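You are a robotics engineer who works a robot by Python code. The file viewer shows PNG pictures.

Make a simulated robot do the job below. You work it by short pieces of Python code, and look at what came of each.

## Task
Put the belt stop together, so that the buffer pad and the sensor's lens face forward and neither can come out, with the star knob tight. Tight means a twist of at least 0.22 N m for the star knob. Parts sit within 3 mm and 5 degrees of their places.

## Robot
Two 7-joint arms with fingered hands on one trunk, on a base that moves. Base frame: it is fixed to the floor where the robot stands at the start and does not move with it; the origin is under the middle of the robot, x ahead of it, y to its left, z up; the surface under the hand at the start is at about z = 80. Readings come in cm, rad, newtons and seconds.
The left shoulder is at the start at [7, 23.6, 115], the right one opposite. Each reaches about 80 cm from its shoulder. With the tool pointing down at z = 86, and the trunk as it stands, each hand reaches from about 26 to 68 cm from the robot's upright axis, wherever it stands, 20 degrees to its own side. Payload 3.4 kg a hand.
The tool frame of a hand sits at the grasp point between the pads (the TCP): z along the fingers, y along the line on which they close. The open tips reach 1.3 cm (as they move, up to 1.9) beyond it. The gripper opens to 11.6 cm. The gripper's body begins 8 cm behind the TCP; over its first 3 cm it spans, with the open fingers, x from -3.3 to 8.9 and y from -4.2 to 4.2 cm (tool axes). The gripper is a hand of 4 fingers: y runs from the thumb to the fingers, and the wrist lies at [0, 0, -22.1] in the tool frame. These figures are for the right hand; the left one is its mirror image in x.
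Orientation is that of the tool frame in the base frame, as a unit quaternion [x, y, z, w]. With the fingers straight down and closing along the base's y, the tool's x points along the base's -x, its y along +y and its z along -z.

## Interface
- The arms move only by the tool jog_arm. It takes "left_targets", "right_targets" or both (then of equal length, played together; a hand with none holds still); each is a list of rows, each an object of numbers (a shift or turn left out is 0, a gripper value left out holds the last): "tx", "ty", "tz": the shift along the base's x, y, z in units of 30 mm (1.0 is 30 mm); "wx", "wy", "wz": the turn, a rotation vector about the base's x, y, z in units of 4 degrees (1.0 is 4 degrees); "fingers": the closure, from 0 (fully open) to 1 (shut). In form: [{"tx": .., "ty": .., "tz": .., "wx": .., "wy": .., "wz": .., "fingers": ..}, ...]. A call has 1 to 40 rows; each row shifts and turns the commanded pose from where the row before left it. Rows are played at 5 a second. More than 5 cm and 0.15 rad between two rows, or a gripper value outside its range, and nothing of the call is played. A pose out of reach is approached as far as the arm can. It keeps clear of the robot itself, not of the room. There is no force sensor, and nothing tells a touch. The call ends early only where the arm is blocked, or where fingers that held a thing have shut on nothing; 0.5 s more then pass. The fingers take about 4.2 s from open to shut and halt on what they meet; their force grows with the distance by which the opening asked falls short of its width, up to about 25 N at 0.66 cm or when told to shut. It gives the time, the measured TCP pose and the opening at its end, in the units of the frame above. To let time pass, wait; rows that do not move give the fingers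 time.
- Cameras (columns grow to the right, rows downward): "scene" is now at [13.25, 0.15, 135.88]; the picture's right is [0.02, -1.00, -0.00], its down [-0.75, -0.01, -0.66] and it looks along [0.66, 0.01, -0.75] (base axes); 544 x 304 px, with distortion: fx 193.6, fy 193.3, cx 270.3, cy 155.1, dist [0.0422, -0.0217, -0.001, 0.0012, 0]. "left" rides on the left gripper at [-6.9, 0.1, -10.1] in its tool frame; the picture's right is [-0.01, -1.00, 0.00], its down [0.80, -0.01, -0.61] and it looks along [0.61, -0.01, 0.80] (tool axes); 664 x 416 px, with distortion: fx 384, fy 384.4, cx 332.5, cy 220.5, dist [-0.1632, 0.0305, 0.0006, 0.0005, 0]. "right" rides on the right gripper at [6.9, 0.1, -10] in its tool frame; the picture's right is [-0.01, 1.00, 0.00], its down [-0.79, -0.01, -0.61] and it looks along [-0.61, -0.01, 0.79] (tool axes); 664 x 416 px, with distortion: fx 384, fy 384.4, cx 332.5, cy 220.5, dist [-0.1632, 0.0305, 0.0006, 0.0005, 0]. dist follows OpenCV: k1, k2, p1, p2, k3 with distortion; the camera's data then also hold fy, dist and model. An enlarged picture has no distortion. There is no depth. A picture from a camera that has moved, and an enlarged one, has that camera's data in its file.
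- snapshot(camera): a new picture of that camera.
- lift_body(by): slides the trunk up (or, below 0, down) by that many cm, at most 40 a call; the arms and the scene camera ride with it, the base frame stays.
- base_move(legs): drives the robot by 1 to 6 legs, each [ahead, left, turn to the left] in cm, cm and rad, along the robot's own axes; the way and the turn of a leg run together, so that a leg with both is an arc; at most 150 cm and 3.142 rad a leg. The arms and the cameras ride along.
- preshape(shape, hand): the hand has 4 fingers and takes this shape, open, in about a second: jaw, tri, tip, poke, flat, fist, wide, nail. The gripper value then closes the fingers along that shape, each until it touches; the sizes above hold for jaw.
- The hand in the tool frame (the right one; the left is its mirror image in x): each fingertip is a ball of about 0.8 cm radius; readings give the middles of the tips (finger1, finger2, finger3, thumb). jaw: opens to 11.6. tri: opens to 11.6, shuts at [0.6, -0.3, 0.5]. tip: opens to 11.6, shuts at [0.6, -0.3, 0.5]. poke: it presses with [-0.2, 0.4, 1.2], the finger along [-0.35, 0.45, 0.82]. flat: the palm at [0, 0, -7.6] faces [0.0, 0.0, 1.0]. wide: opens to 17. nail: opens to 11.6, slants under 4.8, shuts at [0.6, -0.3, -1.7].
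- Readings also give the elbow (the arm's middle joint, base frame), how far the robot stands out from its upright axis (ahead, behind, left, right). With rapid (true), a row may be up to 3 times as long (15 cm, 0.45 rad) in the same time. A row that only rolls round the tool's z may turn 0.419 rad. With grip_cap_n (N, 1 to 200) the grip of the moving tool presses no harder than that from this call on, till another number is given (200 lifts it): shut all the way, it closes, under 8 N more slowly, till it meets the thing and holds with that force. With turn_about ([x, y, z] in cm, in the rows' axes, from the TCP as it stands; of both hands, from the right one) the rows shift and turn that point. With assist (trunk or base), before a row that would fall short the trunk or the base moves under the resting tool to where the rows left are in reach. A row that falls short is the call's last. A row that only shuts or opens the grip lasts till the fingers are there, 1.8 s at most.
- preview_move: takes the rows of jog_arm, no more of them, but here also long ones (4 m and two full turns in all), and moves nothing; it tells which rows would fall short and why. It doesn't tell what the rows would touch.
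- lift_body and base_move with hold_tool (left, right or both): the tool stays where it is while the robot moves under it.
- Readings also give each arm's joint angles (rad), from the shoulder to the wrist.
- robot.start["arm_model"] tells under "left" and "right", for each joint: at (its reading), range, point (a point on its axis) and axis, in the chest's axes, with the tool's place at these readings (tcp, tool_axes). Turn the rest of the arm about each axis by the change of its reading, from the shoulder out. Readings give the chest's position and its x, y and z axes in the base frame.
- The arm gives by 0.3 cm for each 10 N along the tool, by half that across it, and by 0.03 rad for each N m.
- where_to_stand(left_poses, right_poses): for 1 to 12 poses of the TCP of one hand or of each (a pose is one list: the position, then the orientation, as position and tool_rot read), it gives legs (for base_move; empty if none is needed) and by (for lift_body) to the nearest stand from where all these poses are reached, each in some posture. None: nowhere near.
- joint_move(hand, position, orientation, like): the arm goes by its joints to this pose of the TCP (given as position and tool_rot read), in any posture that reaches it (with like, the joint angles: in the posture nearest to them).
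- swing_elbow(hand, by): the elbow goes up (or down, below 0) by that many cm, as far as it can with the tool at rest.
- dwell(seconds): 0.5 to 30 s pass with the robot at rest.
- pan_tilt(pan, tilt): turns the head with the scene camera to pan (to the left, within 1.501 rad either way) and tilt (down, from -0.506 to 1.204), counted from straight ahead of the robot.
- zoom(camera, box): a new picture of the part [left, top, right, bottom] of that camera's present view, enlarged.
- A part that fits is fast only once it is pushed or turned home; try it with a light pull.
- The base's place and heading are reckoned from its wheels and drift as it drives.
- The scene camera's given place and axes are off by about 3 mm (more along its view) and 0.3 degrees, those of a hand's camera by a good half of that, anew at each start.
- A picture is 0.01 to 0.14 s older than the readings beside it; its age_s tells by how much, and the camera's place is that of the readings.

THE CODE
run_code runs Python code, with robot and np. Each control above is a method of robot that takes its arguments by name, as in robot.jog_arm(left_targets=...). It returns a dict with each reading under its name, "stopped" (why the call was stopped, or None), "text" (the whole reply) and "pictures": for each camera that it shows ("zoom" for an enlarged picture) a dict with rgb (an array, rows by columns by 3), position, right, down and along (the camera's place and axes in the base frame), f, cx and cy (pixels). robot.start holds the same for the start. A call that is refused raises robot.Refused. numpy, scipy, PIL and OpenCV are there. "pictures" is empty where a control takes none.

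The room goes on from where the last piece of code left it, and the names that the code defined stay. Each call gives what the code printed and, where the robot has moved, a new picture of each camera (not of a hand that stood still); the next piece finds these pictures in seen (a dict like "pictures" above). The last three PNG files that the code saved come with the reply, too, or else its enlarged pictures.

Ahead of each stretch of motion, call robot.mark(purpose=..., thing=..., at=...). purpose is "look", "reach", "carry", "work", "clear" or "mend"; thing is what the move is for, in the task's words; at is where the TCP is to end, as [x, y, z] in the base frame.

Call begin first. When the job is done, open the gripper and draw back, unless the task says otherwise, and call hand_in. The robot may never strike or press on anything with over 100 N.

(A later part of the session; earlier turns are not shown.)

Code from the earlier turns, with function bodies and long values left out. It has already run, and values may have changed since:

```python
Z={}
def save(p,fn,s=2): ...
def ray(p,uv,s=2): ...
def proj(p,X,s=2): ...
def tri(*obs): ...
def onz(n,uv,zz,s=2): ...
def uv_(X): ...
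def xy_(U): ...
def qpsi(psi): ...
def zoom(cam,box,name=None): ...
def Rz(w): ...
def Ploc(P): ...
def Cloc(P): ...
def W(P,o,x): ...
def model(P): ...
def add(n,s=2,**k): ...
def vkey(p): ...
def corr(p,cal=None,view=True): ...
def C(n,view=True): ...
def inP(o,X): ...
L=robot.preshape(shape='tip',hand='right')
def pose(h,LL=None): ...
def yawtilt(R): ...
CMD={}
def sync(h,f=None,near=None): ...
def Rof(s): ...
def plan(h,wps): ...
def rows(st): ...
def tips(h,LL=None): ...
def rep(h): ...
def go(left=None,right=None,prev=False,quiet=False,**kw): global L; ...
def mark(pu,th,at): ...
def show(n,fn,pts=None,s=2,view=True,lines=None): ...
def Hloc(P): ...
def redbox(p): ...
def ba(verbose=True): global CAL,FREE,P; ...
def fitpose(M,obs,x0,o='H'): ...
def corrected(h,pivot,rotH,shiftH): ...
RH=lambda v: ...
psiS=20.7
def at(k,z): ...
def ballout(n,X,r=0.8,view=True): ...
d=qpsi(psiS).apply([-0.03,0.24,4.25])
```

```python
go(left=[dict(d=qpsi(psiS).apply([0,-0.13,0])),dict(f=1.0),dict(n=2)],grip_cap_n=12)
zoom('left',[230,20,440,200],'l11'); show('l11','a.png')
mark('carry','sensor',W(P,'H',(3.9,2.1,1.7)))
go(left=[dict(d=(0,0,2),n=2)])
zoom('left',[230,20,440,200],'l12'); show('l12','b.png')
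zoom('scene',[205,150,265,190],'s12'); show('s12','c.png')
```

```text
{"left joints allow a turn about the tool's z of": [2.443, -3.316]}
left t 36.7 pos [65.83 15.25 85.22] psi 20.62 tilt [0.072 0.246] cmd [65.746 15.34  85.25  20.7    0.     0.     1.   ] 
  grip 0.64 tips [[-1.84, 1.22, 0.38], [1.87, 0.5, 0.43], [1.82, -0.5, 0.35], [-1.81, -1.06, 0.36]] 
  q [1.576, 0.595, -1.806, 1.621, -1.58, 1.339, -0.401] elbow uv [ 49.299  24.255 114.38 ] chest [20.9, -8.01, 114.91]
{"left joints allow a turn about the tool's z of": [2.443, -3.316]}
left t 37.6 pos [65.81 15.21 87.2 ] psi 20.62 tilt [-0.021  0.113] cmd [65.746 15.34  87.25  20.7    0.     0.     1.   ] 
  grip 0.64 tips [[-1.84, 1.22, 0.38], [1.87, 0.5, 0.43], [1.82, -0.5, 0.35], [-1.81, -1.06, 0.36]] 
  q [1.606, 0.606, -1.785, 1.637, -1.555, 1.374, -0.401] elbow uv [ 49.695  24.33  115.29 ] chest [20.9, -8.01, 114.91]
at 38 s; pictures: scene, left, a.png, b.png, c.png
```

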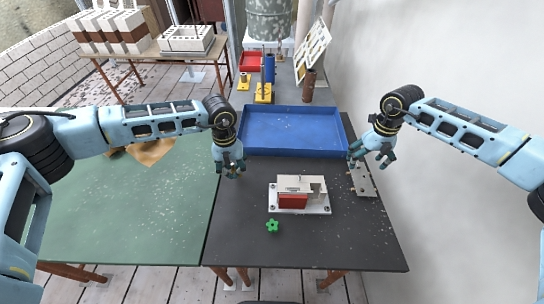

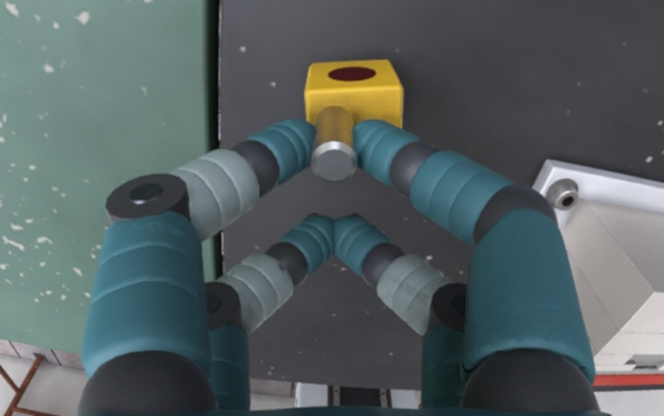

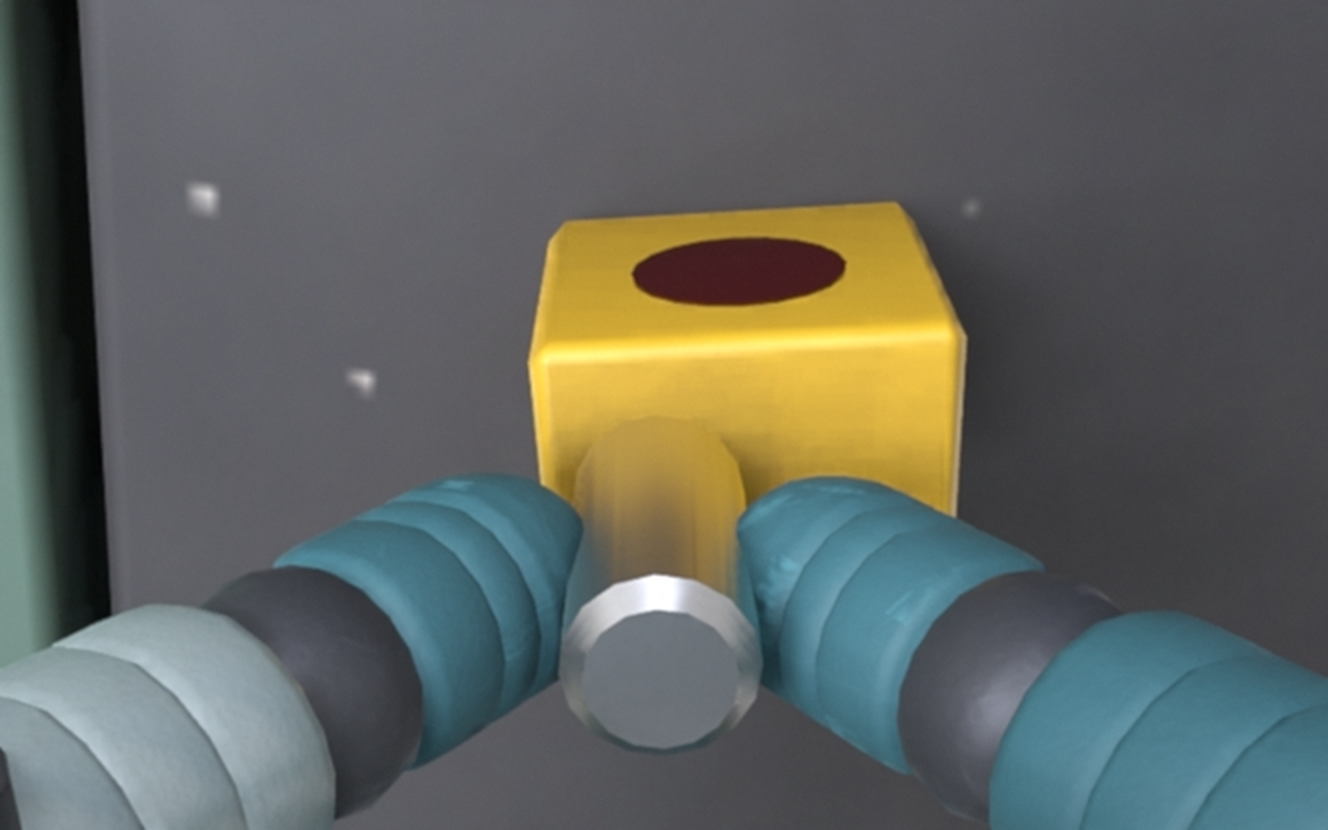

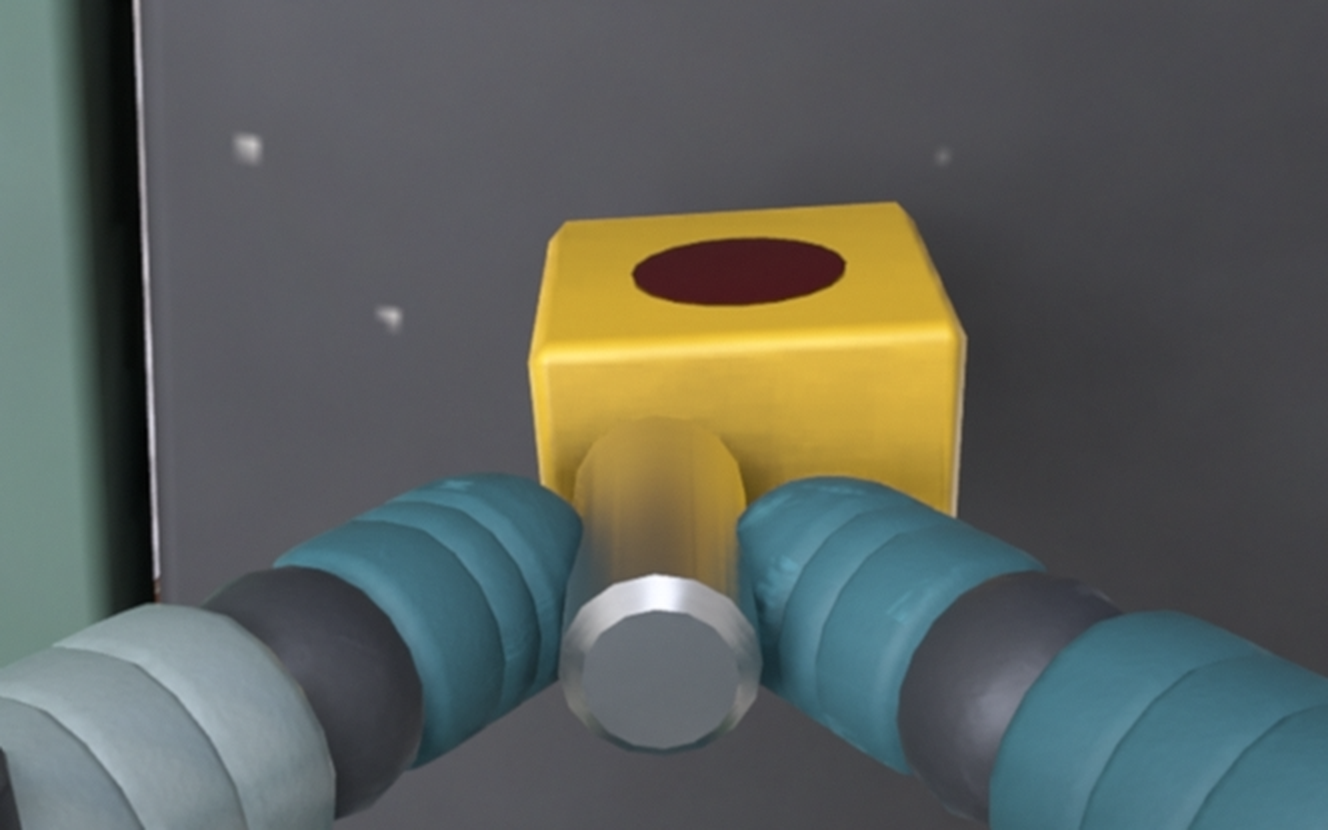

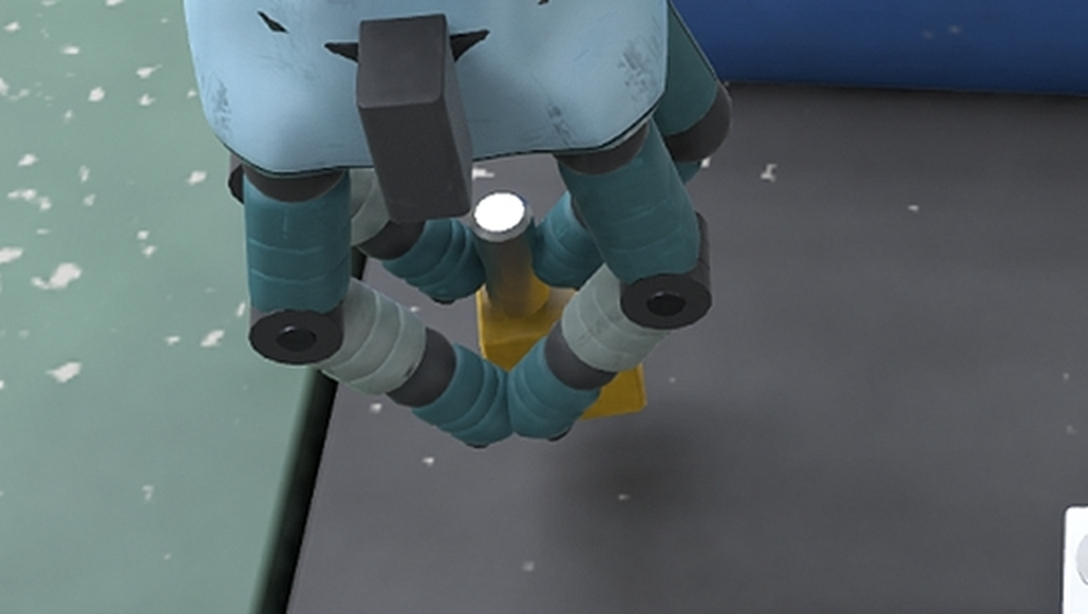

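```python
psiT=180+np.degrees(P['Hw'])-3.3
tg=W(P,'H',(1.98,2.09,0.9))-qpsi(psiT).apply([-1.9,0.08,5.15]); print(tg)
c=CMD['left'].copy(); h=tg-c[:3]; h[2]=0
N=21; st=[c]
for i in range(1,N+1):
    k=i/N; s=c.copy()
    kk=np.interp(k,[0,.15,.35,.85,.95,1],[0,.03,.2,.93,.995,1])
    s[:3]=c[:3]+kk*h; s[2]=np.interp(k,[0,.25,.4,.82,1],[c[2],95,97.2,97.2,tg[2]+1]); s[3]=c[3]+(psiT-c[3])*k; st.append(s)
s=st[-1].copy(); s[2]=tg[2]+0.4; st.append(s); s=s.copy(); s[2]=tg[2]; st.append(s)
if go(left=st,prev=True):
    go(left=st)
    zoom('left',[130,0,540,256],'l13'); show('l13','a.png',pts={k:v for k,v in model(P).items() if k in Hloc(P)})
    zoom('left',[250,0,460,180],'l13b'); show('l13b','b.png')
    zoom('scene',[262,150,350,218],'s13'); show('s13','c.png')
```

```text
[ 67.556 -10.884  93.996]
23 rows every row is in reach
left fingertips at the last pose, as now bent (base frame): [[65.9, -12.4, 93.6], [69.5, -11.1, 93.6], [69.4, -10.1, 93.6], [65.5, -10.1, 93.6]]
{"left joints allow a turn about the tool's z of": [5.76, -0.349]}
left t 43.4 pos [ 67.62 -10.97  94.08] psi -171.05 tilt [0.105 0.123] cmd [ 67.556 -10.884  93.996 189.194   0.      0.      1.   ] 
  grip 0.64 tips [[-1.84, 1.22, 0.38], [1.87, 0.5, 0.43], [1.82, -0.5, 0.35], [-1.81, -1.06, 0.36]] 
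  q [1.766, -0.229, -1.789, 1.054, -1.274, 1.442, 2.752] elbow uv [ 51.069   2.319 119.63 ] chest [20.9, -8.15, 115.01]
at 43 s; pictures: scene, left, a.png, b.png, c.png
```

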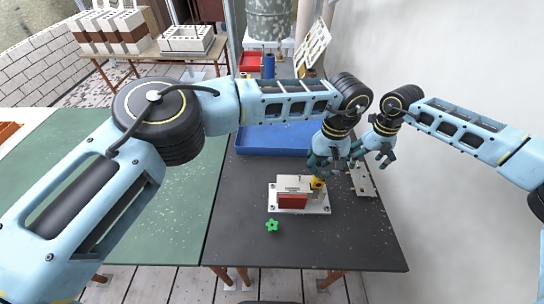

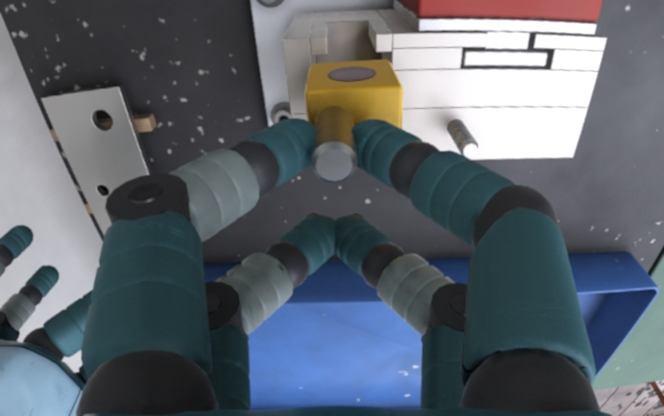

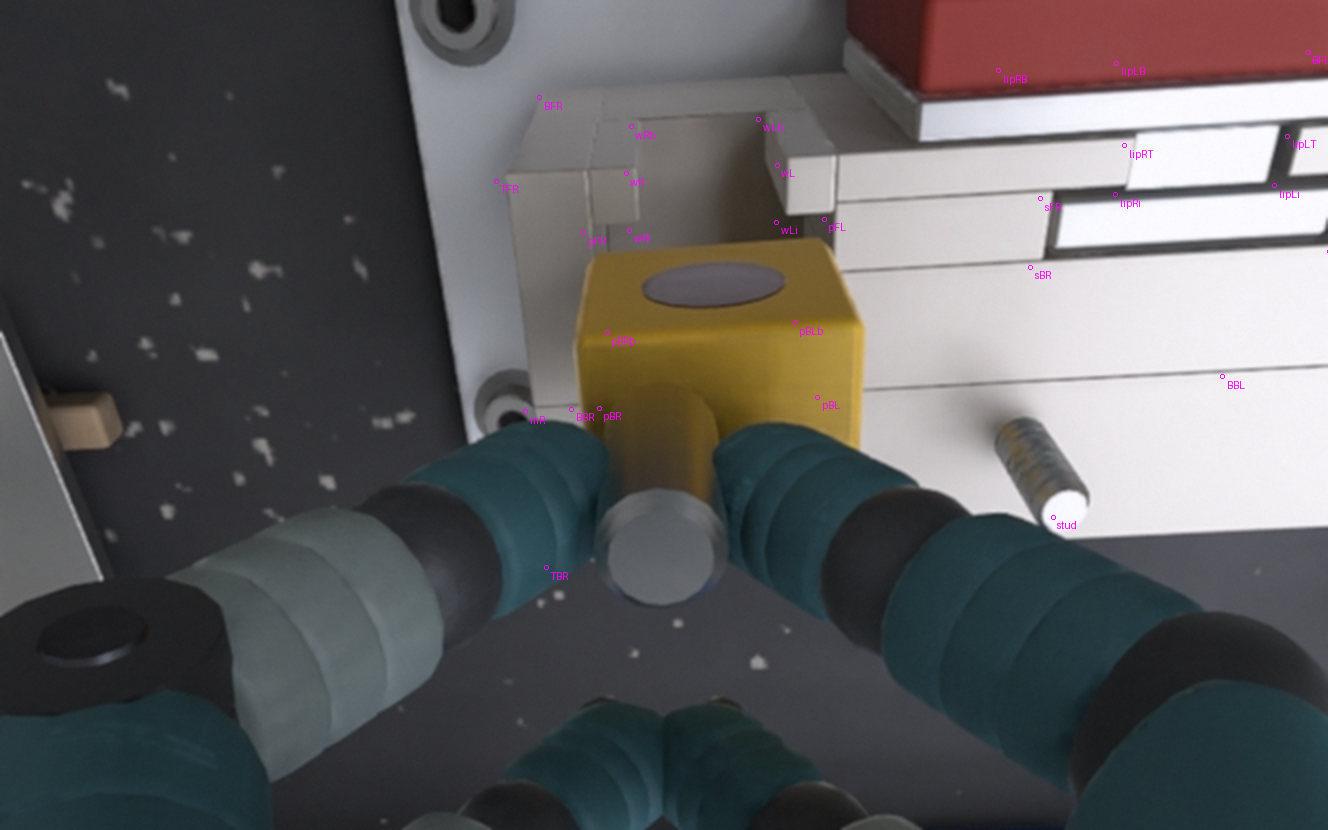

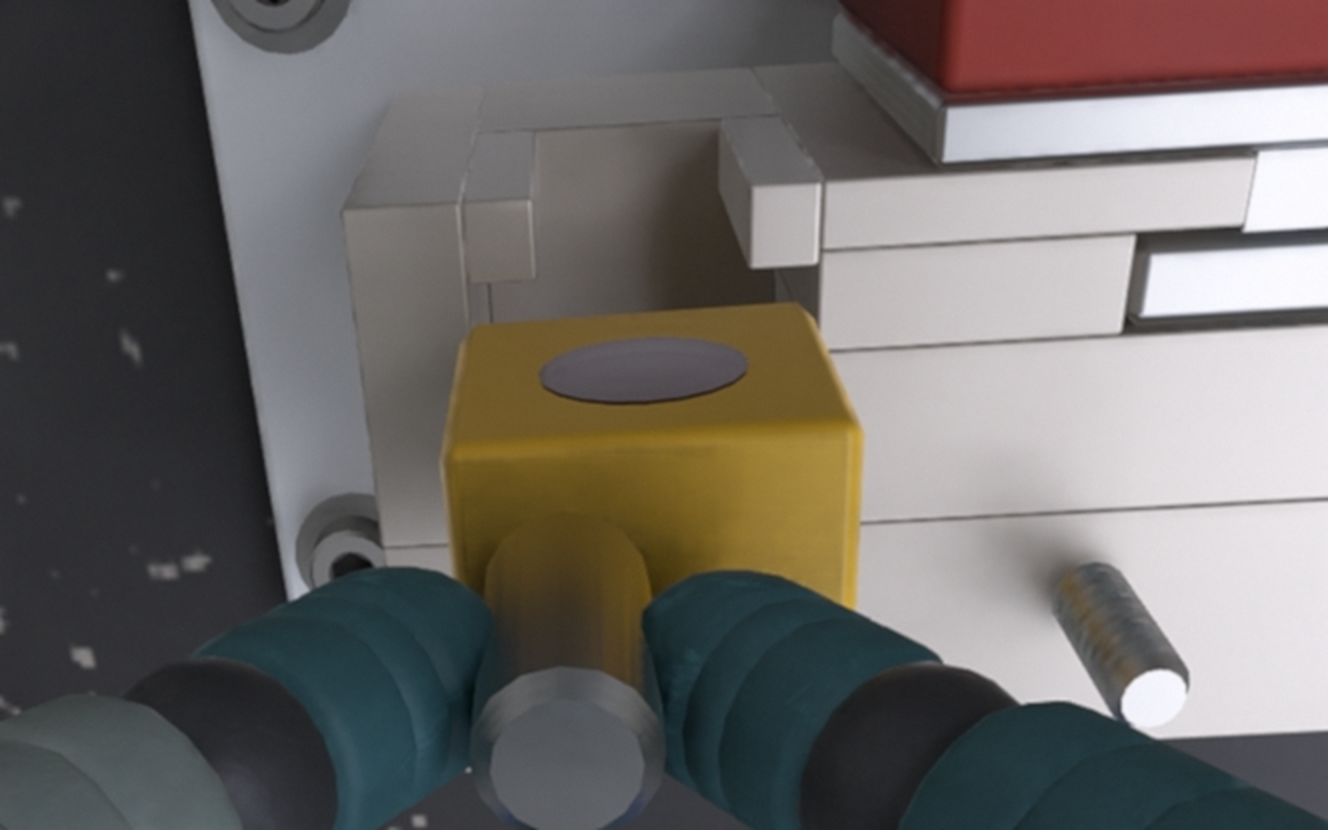

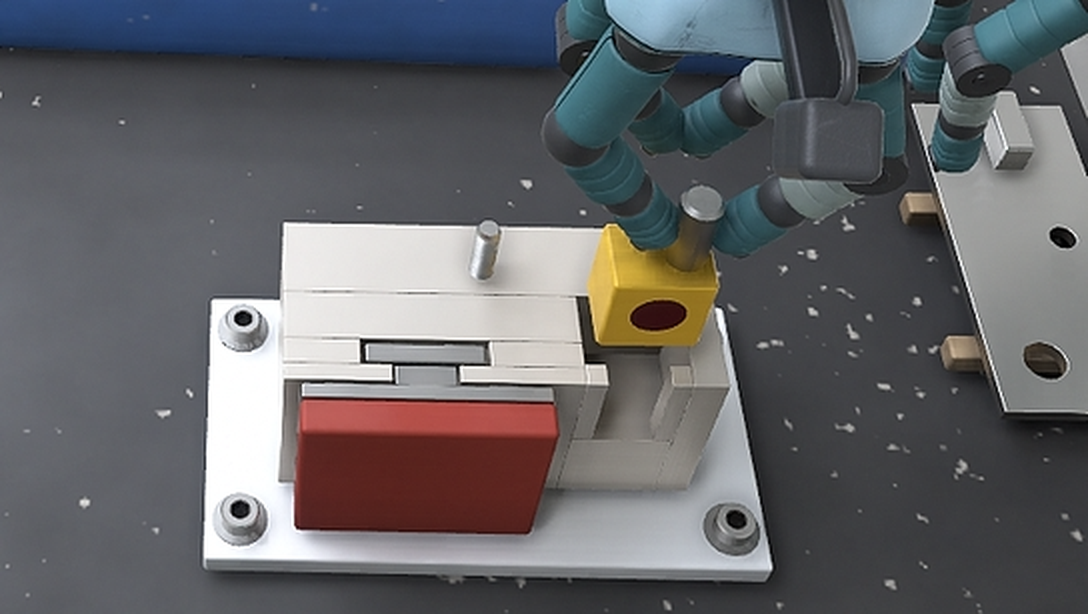

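```python
zoom('scene',[296,165,342,202],'s13b'); show('s13b','a.png')
```

```text
at 43 s; pictures: a.png
```

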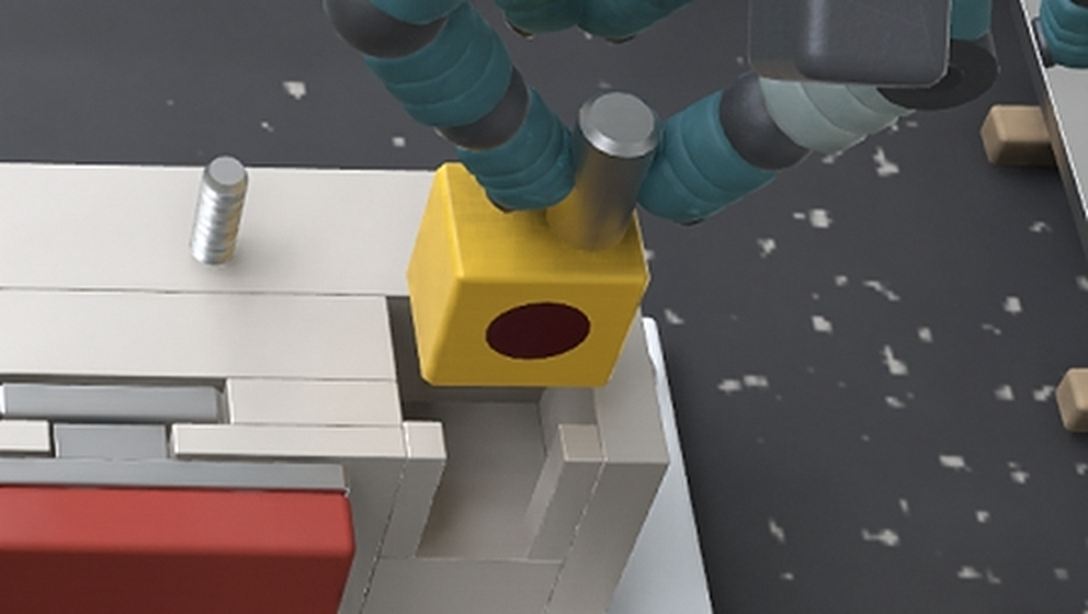

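```python
add('l13b',TFR=(342,210),wR=(531,199),wRi=(535,279),wL=(752,184),wLi=(751,269),pFL=(820,265),wRb=(536,131),wLb=(721,120),sFR=(1137,234),sBR=(1124,335),stud=(1154,698),mR=(383,547),BFR=(392,93))
add('l13',stud=(1064,512),lipLi=(1289,176))
add('s13b',stud=(227,171),pBL=(386,296),TFR=(668,463),wL=(446,458),wLi=(441,422),wR=(565,461),wRi=(559,425),sBR=(226,378),sFR=(230,424),lipRT=(176,453),lipRi=(172,423))
add('s13',TBL=(283,222),TFL=(285,380),BFR=(686,489),boltFL=(239,511),boltFR=(735,520),boltBL=(242,318))
ba(False)
ft={'plug':((567,767),(618,121)),'lens':((643,370),(538,330)),'bR':((474,324),(606,387)),'bL':((801,303),(431,385)),'tR':((450,448),(647,281)),'tL':((853,425),(461,280))}
for k,(a,b) in ft.items():
    X,e=tri((C('l13b'),a),(C('s13b'),b)); print(k,inP('H',X),e)
print('pocket',P['plip'],P['pd'],P['p0'],P['p1'],(P['p0']+P['p1'])/2,(P['plip']+P['pd'])/2)
```

```text
rms 0.6941841157440725 [('s_house', 'TFL', array([1., 3.])), ('r_house2', 'boltFR', array([ 3. , -0.7])), ('r5c', 'TFR', array([-2.6, -0.3])), ('l13b', 'BFR', array([ 5.9, -1.2]))]
plug [2.078 1.958 6.944] 0.015
lens [0.75  2.657 2.899] 0.007
bR [0.762 1.203 1.167] 0.04
bL [0.758 4.136 1.124] 0.013
tR [0.82  1.157 4.311] 0.025
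tL [0.831 4.146 4.236] 0.031
pocket 0.7137994535038371 3.2467790395434437 1.1246192189911153 4.452324480281504 2.7884718496363097 1.9802892465236404
at 43 s; pictures: none, as the robot has not moved
```

```python
w=corrected('left',W(P,'H',(1.92,2.67,1.1)),(-0.2,-1.3,0),(0.06,0.11,-0.8)); w['n']=4
go(left=[w])
zoom('left',[250,0,460,180],'l14'); show('l14','a.png')
zoom('scene',[296,165,342,202],'s14'); show('s14','b.png')
```

```text
{"left joints allow a turn about the tool's z of": [5.76, -0.175]}
left t 44.6 pos [ 67.66 -10.73  93.29] psi -170.82 tilt [ 0.206 -1.133] cmd [ 67.476 -10.771  93.242 189.194   0.087  -1.312   1.   ] 
  grip 0.64 tips [[-1.84, 1.22, 0.38], [1.87, 0.5, 0.43], [1.82, -0.5, 0.35], [-1.81, -1.06, 0.36]] 
  q [1.765, -0.208, -1.805, 1.101, -1.297, 1.407, 2.779] elbow uv [ 51.115   2.565 119.21 ] chest [20.9, -8.14, 115.01]
at 45 s; pictures: scene, left, a.png, b.png
```

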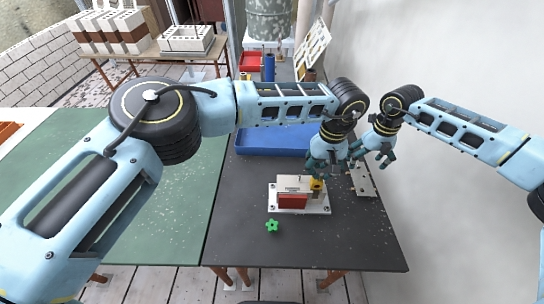

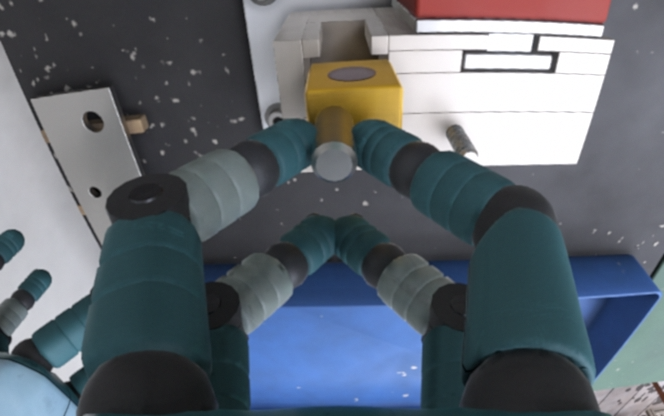

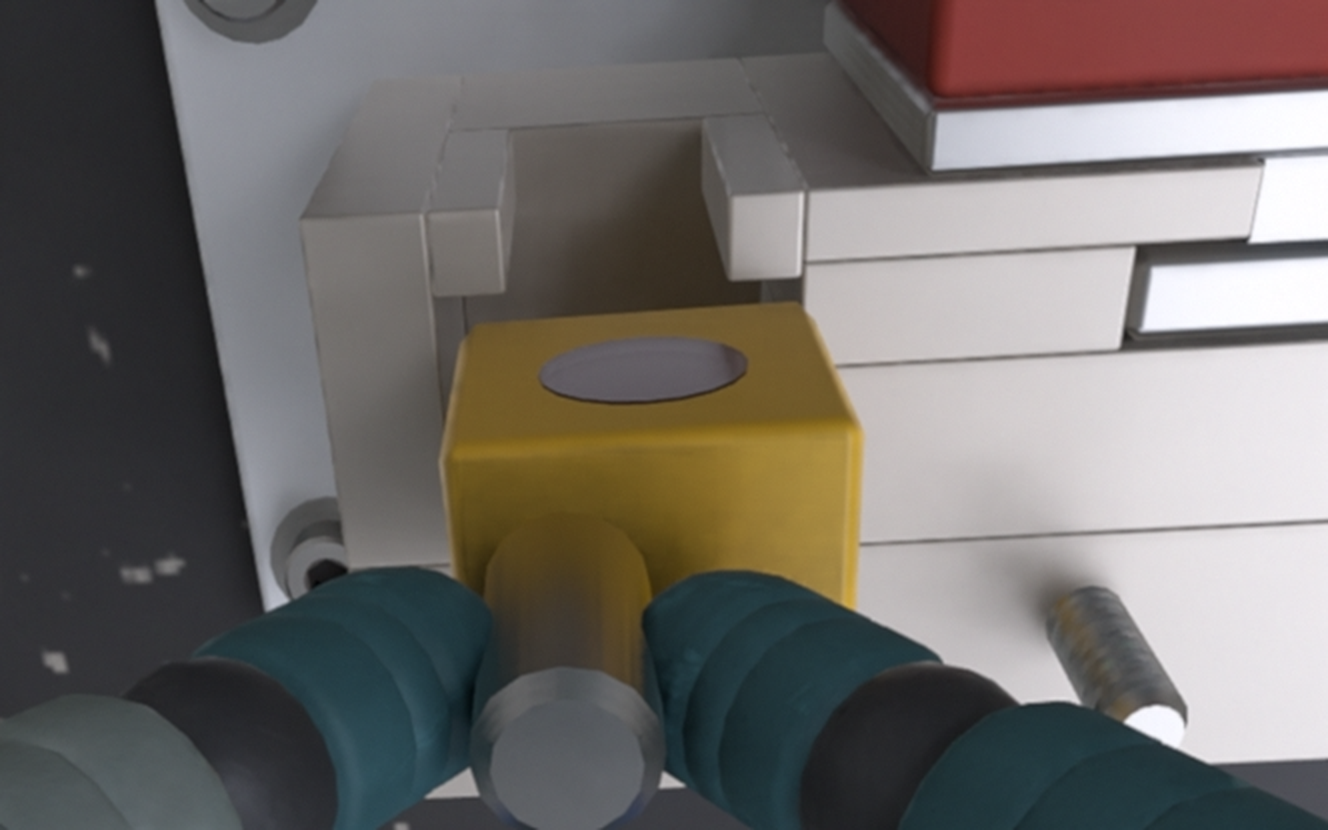

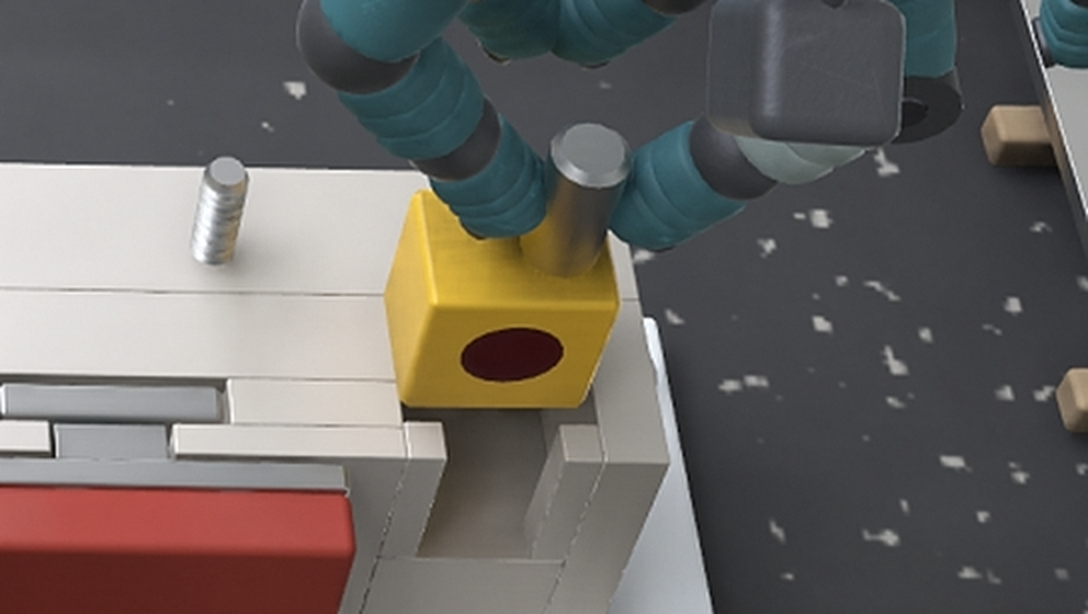

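```python
w=corrected('left',W(P,'H',(1.98,2.9,0.3)),(0,0,-0.6),(0,-0.13,-0.08)); w['n']=2
go(left=[w,dict(d=(0,0,-0.9),n=4)])
zoom('left',[250,0,460,180],'l15'); show('l15','a.png')
zoom('scene',[296,165,342,202],'s15'); show('s15','b.png')
```

```text
{"left joints allow a turn about the tool's z of": [5.76, -0.175]}
left t 46.2 pos [ 67.52 -10.84  92.31] psi -171.28 tilt [ 0.201 -1.134] cmd [ 67.501 -10.919  92.262 188.594   0.073  -1.313   1.   ] 
  grip 0.64 tips [[-1.84, 1.22, 0.38], [1.87, 0.5, 0.43], [1.82, -0.5, 0.35], [-1.81, -1.06, 0.36]] 
  q [1.745, -0.218, -1.817, 1.094, -1.307, 1.393, 2.772] elbow uv [ 51.064   2.341 118.67 ] chest [20.9, -8.14, 115.01]
at 46 s; pictures: scene, left, a.png, b.png
```

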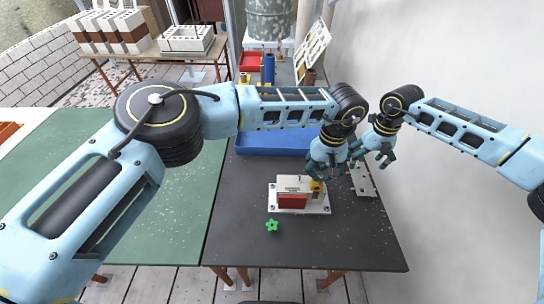

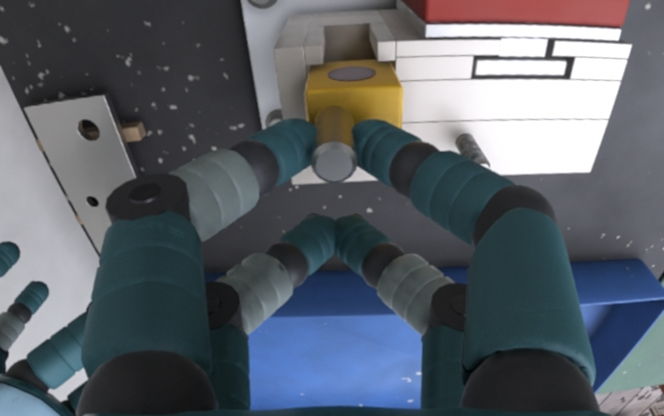

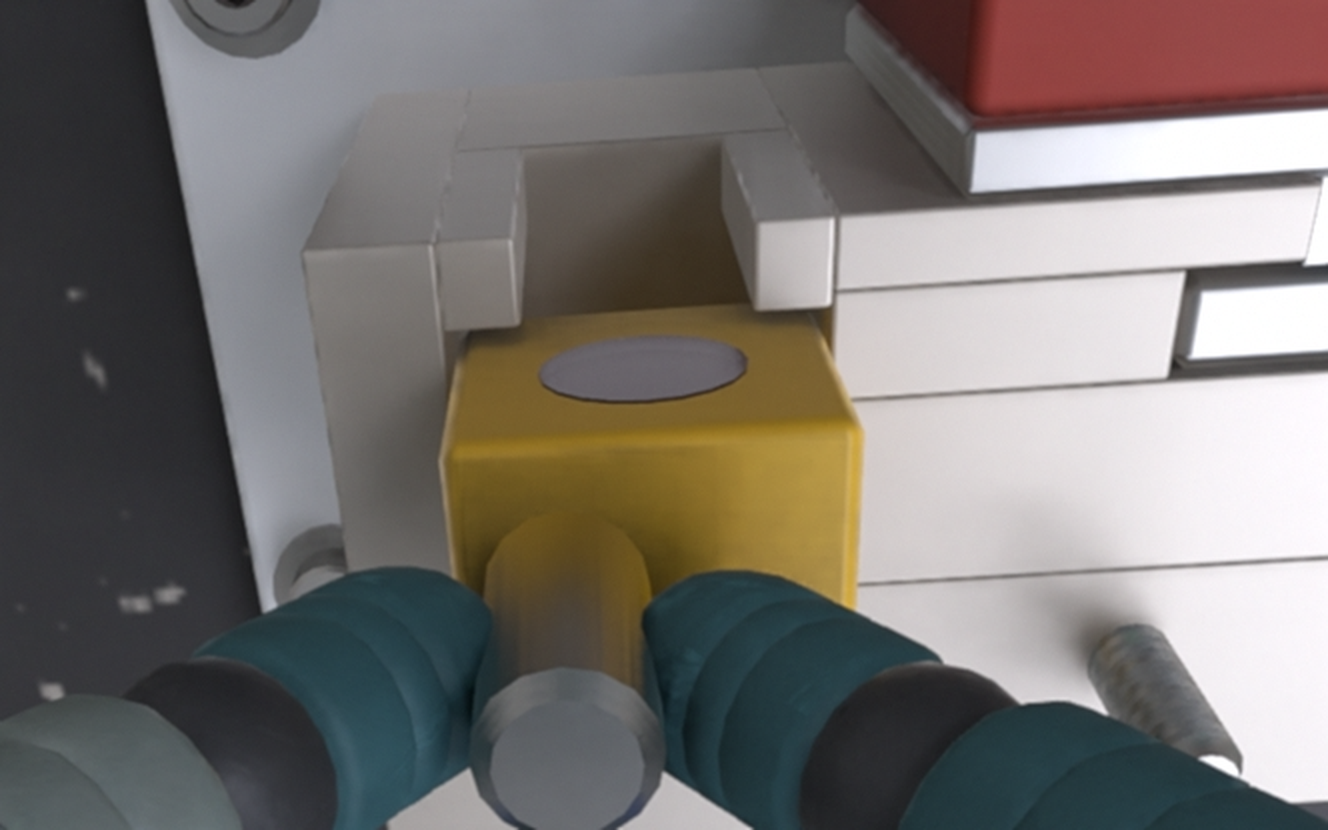

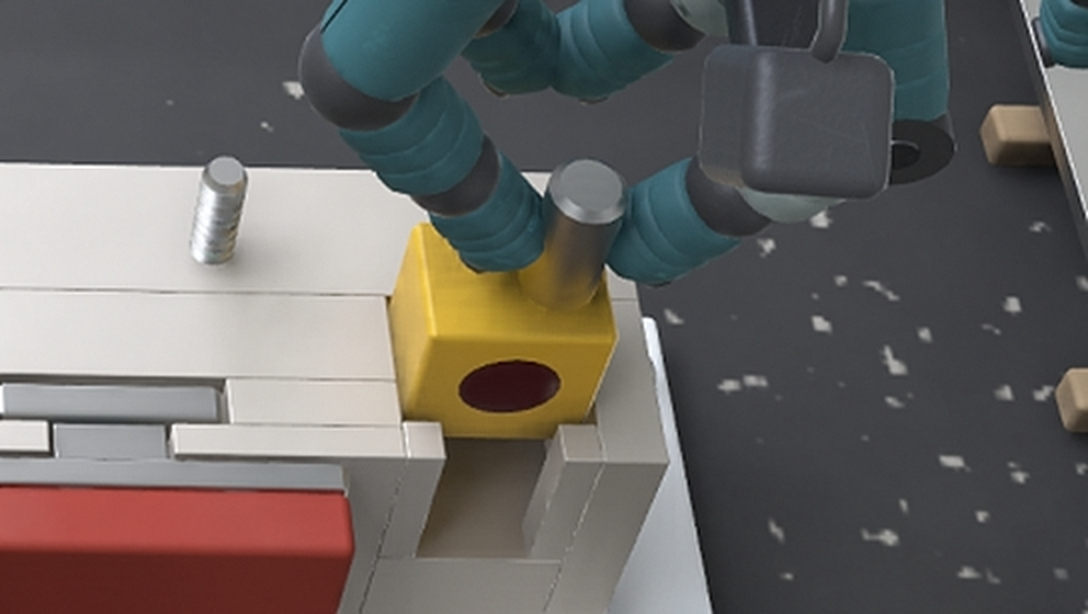

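```python
go(left=[dict(d=(0,0,-2.2),n=4),dict(d=(0,0,-0.65),n=2)])
zoom('left',[200,0,480,200],'l16'); show('l16','a.png')
zoom('scene',[296,170,342,207],'s16'); show('s16','b.png')
```

```text
{"left joints allow a turn about the tool's z of": [5.76, -0.175]}
left t 47.6 pos [ 67.5  -11.12  89.65] psi -171.28 tilt [ 0.201 -1.134] cmd [ 67.501 -10.919  89.412 188.594   0.073  -1.313   1.   ] 
  grip 0.63 tips [[-1.84, 1.22, 0.38], [1.87, 0.5, 0.43], [1.82, -0.5, 0.35], [-1.81, -1.06, 0.36]] 
  q [1.698, -0.23, -1.852, 1.084, -1.332, 1.349, 2.773] elbow uv [ 51.26    2.164 117.49 ] chest [20.88, -8.15, 115.02]
at 48 s; pictures: scene, left, a.png, b.png
```

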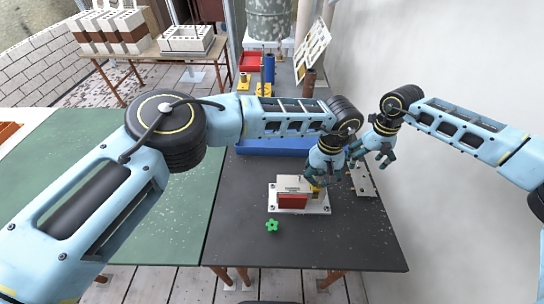

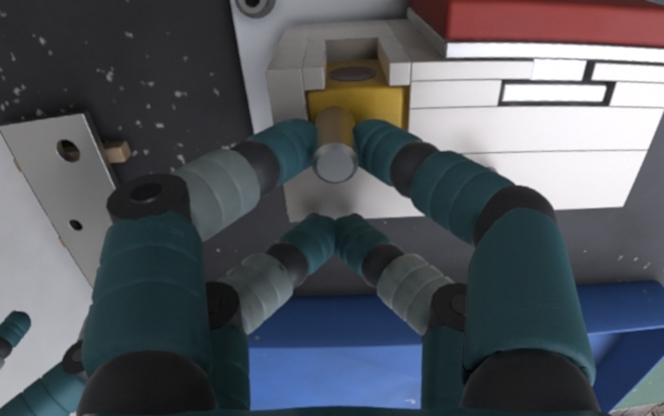

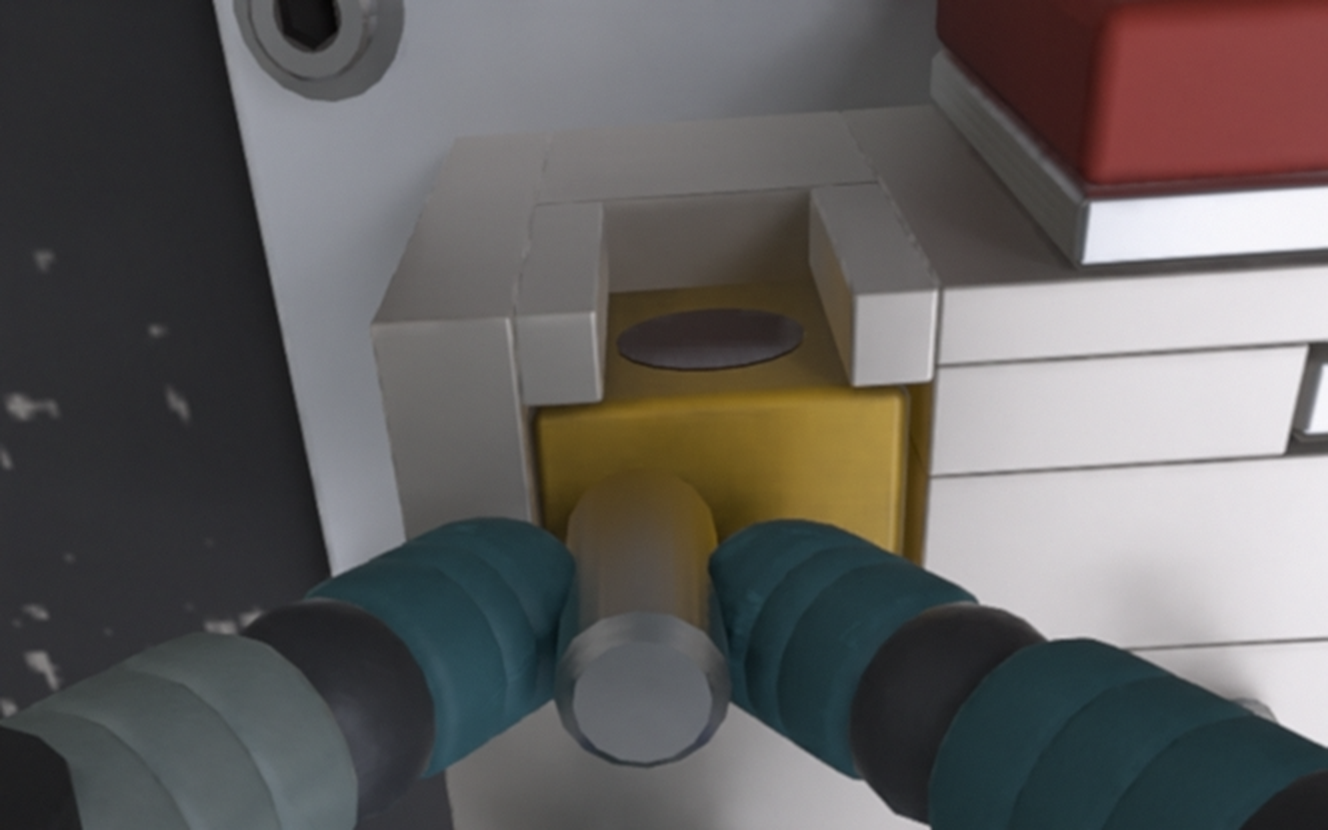

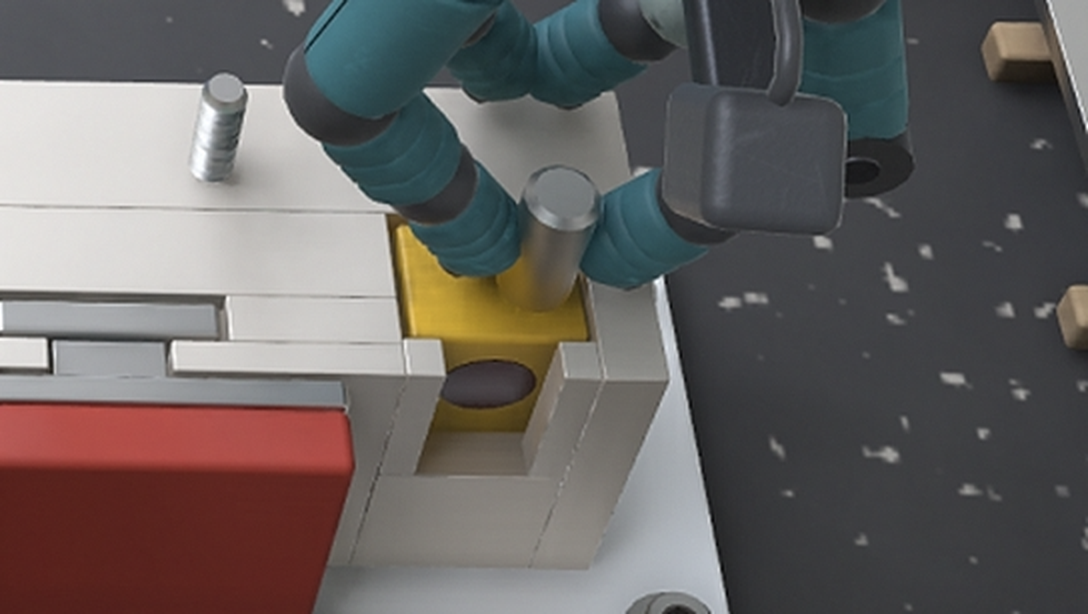

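```python
rest=xy_([63.8,2,96]); mark('clear','sensor',rest)
go(left=[dict(f=0.74)],quiet=True); ft=np.array(L['left_fingertips']); print(ft)
c=CMD['left'][:3].copy(); h=rest-c; h[2]=0
def at(k,z): return np.r_[(c+k*h)[:2],z]
tl=RH((-10,0,0))[:2]
wl=[dict(p=at(0,92.5),n=2),dict(p=at(0.05,95),tilt=(0,0),psi=183),dict(p=at(0.25,96),psi=167,n=2),dict(p=rest,psi=102.5,tilt=tl,f=0.45)]
if ft[0,1]>1.9 and ft[3,1]<-1.9 and go(left=wl,prev=True):
    go(left=wl)
    zoom('scene',[262,165,340,218],'s17'); show('s17','a.png')
    zoom('scene',[335,140,400,202],'s17c'); show('s17c','b.png',pts=tips('right'))
    zoom('left',[250,170,420,350],'l17'); show('l17','c.png',pts={k:v for k,v in model(P).items() if k in('TFL','TBL','TFR','TBR','stud','BFL','BBL')})
```

```text
{"left joints allow a turn about the tool's z of": [5.76, -0.175]}
[[-1.85  2.3   0.46]
 [ 1.87  2.37  0.5 ]
 [ 1.92 -2.31  0.53]
 [-1.86 -2.29  0.49]]
13 rows every row is in reach
left fingertips at the last pose, as now bent (base frame): [[59.2, 17.2, 95.2], [59.9, 13.5, 95.8], [64.5, 14.5, 95.8], [63.7, 18.2, 95.2]]
{"left joints allow a turn about the tool's z of": [4.014, -2.094]}
left t 52.4 pos [61.98 16.18 96.04] psi 102.39 tilt [-9.918 -1.893] cmd [ 61.799  15.977  96.    102.5    -9.761  -2.172   0.45 ] 
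  grip 6.36 tips [[-1.91, 4.06, 0.53], [1.89, 3.92, 0.49], [1.88, -3.92, 0.57], [-1.93, -3.83, 0.52]] 
  q [1.766, 0.86, -1.71, 1.873, -1.349, 1.396, 0.991] elbow uv [ 44.555  30.091 118.33 ] chest [20.79, -7.92, 114.92]
at 52 s; pictures: scene, left, a.png, b.png, c.png
```

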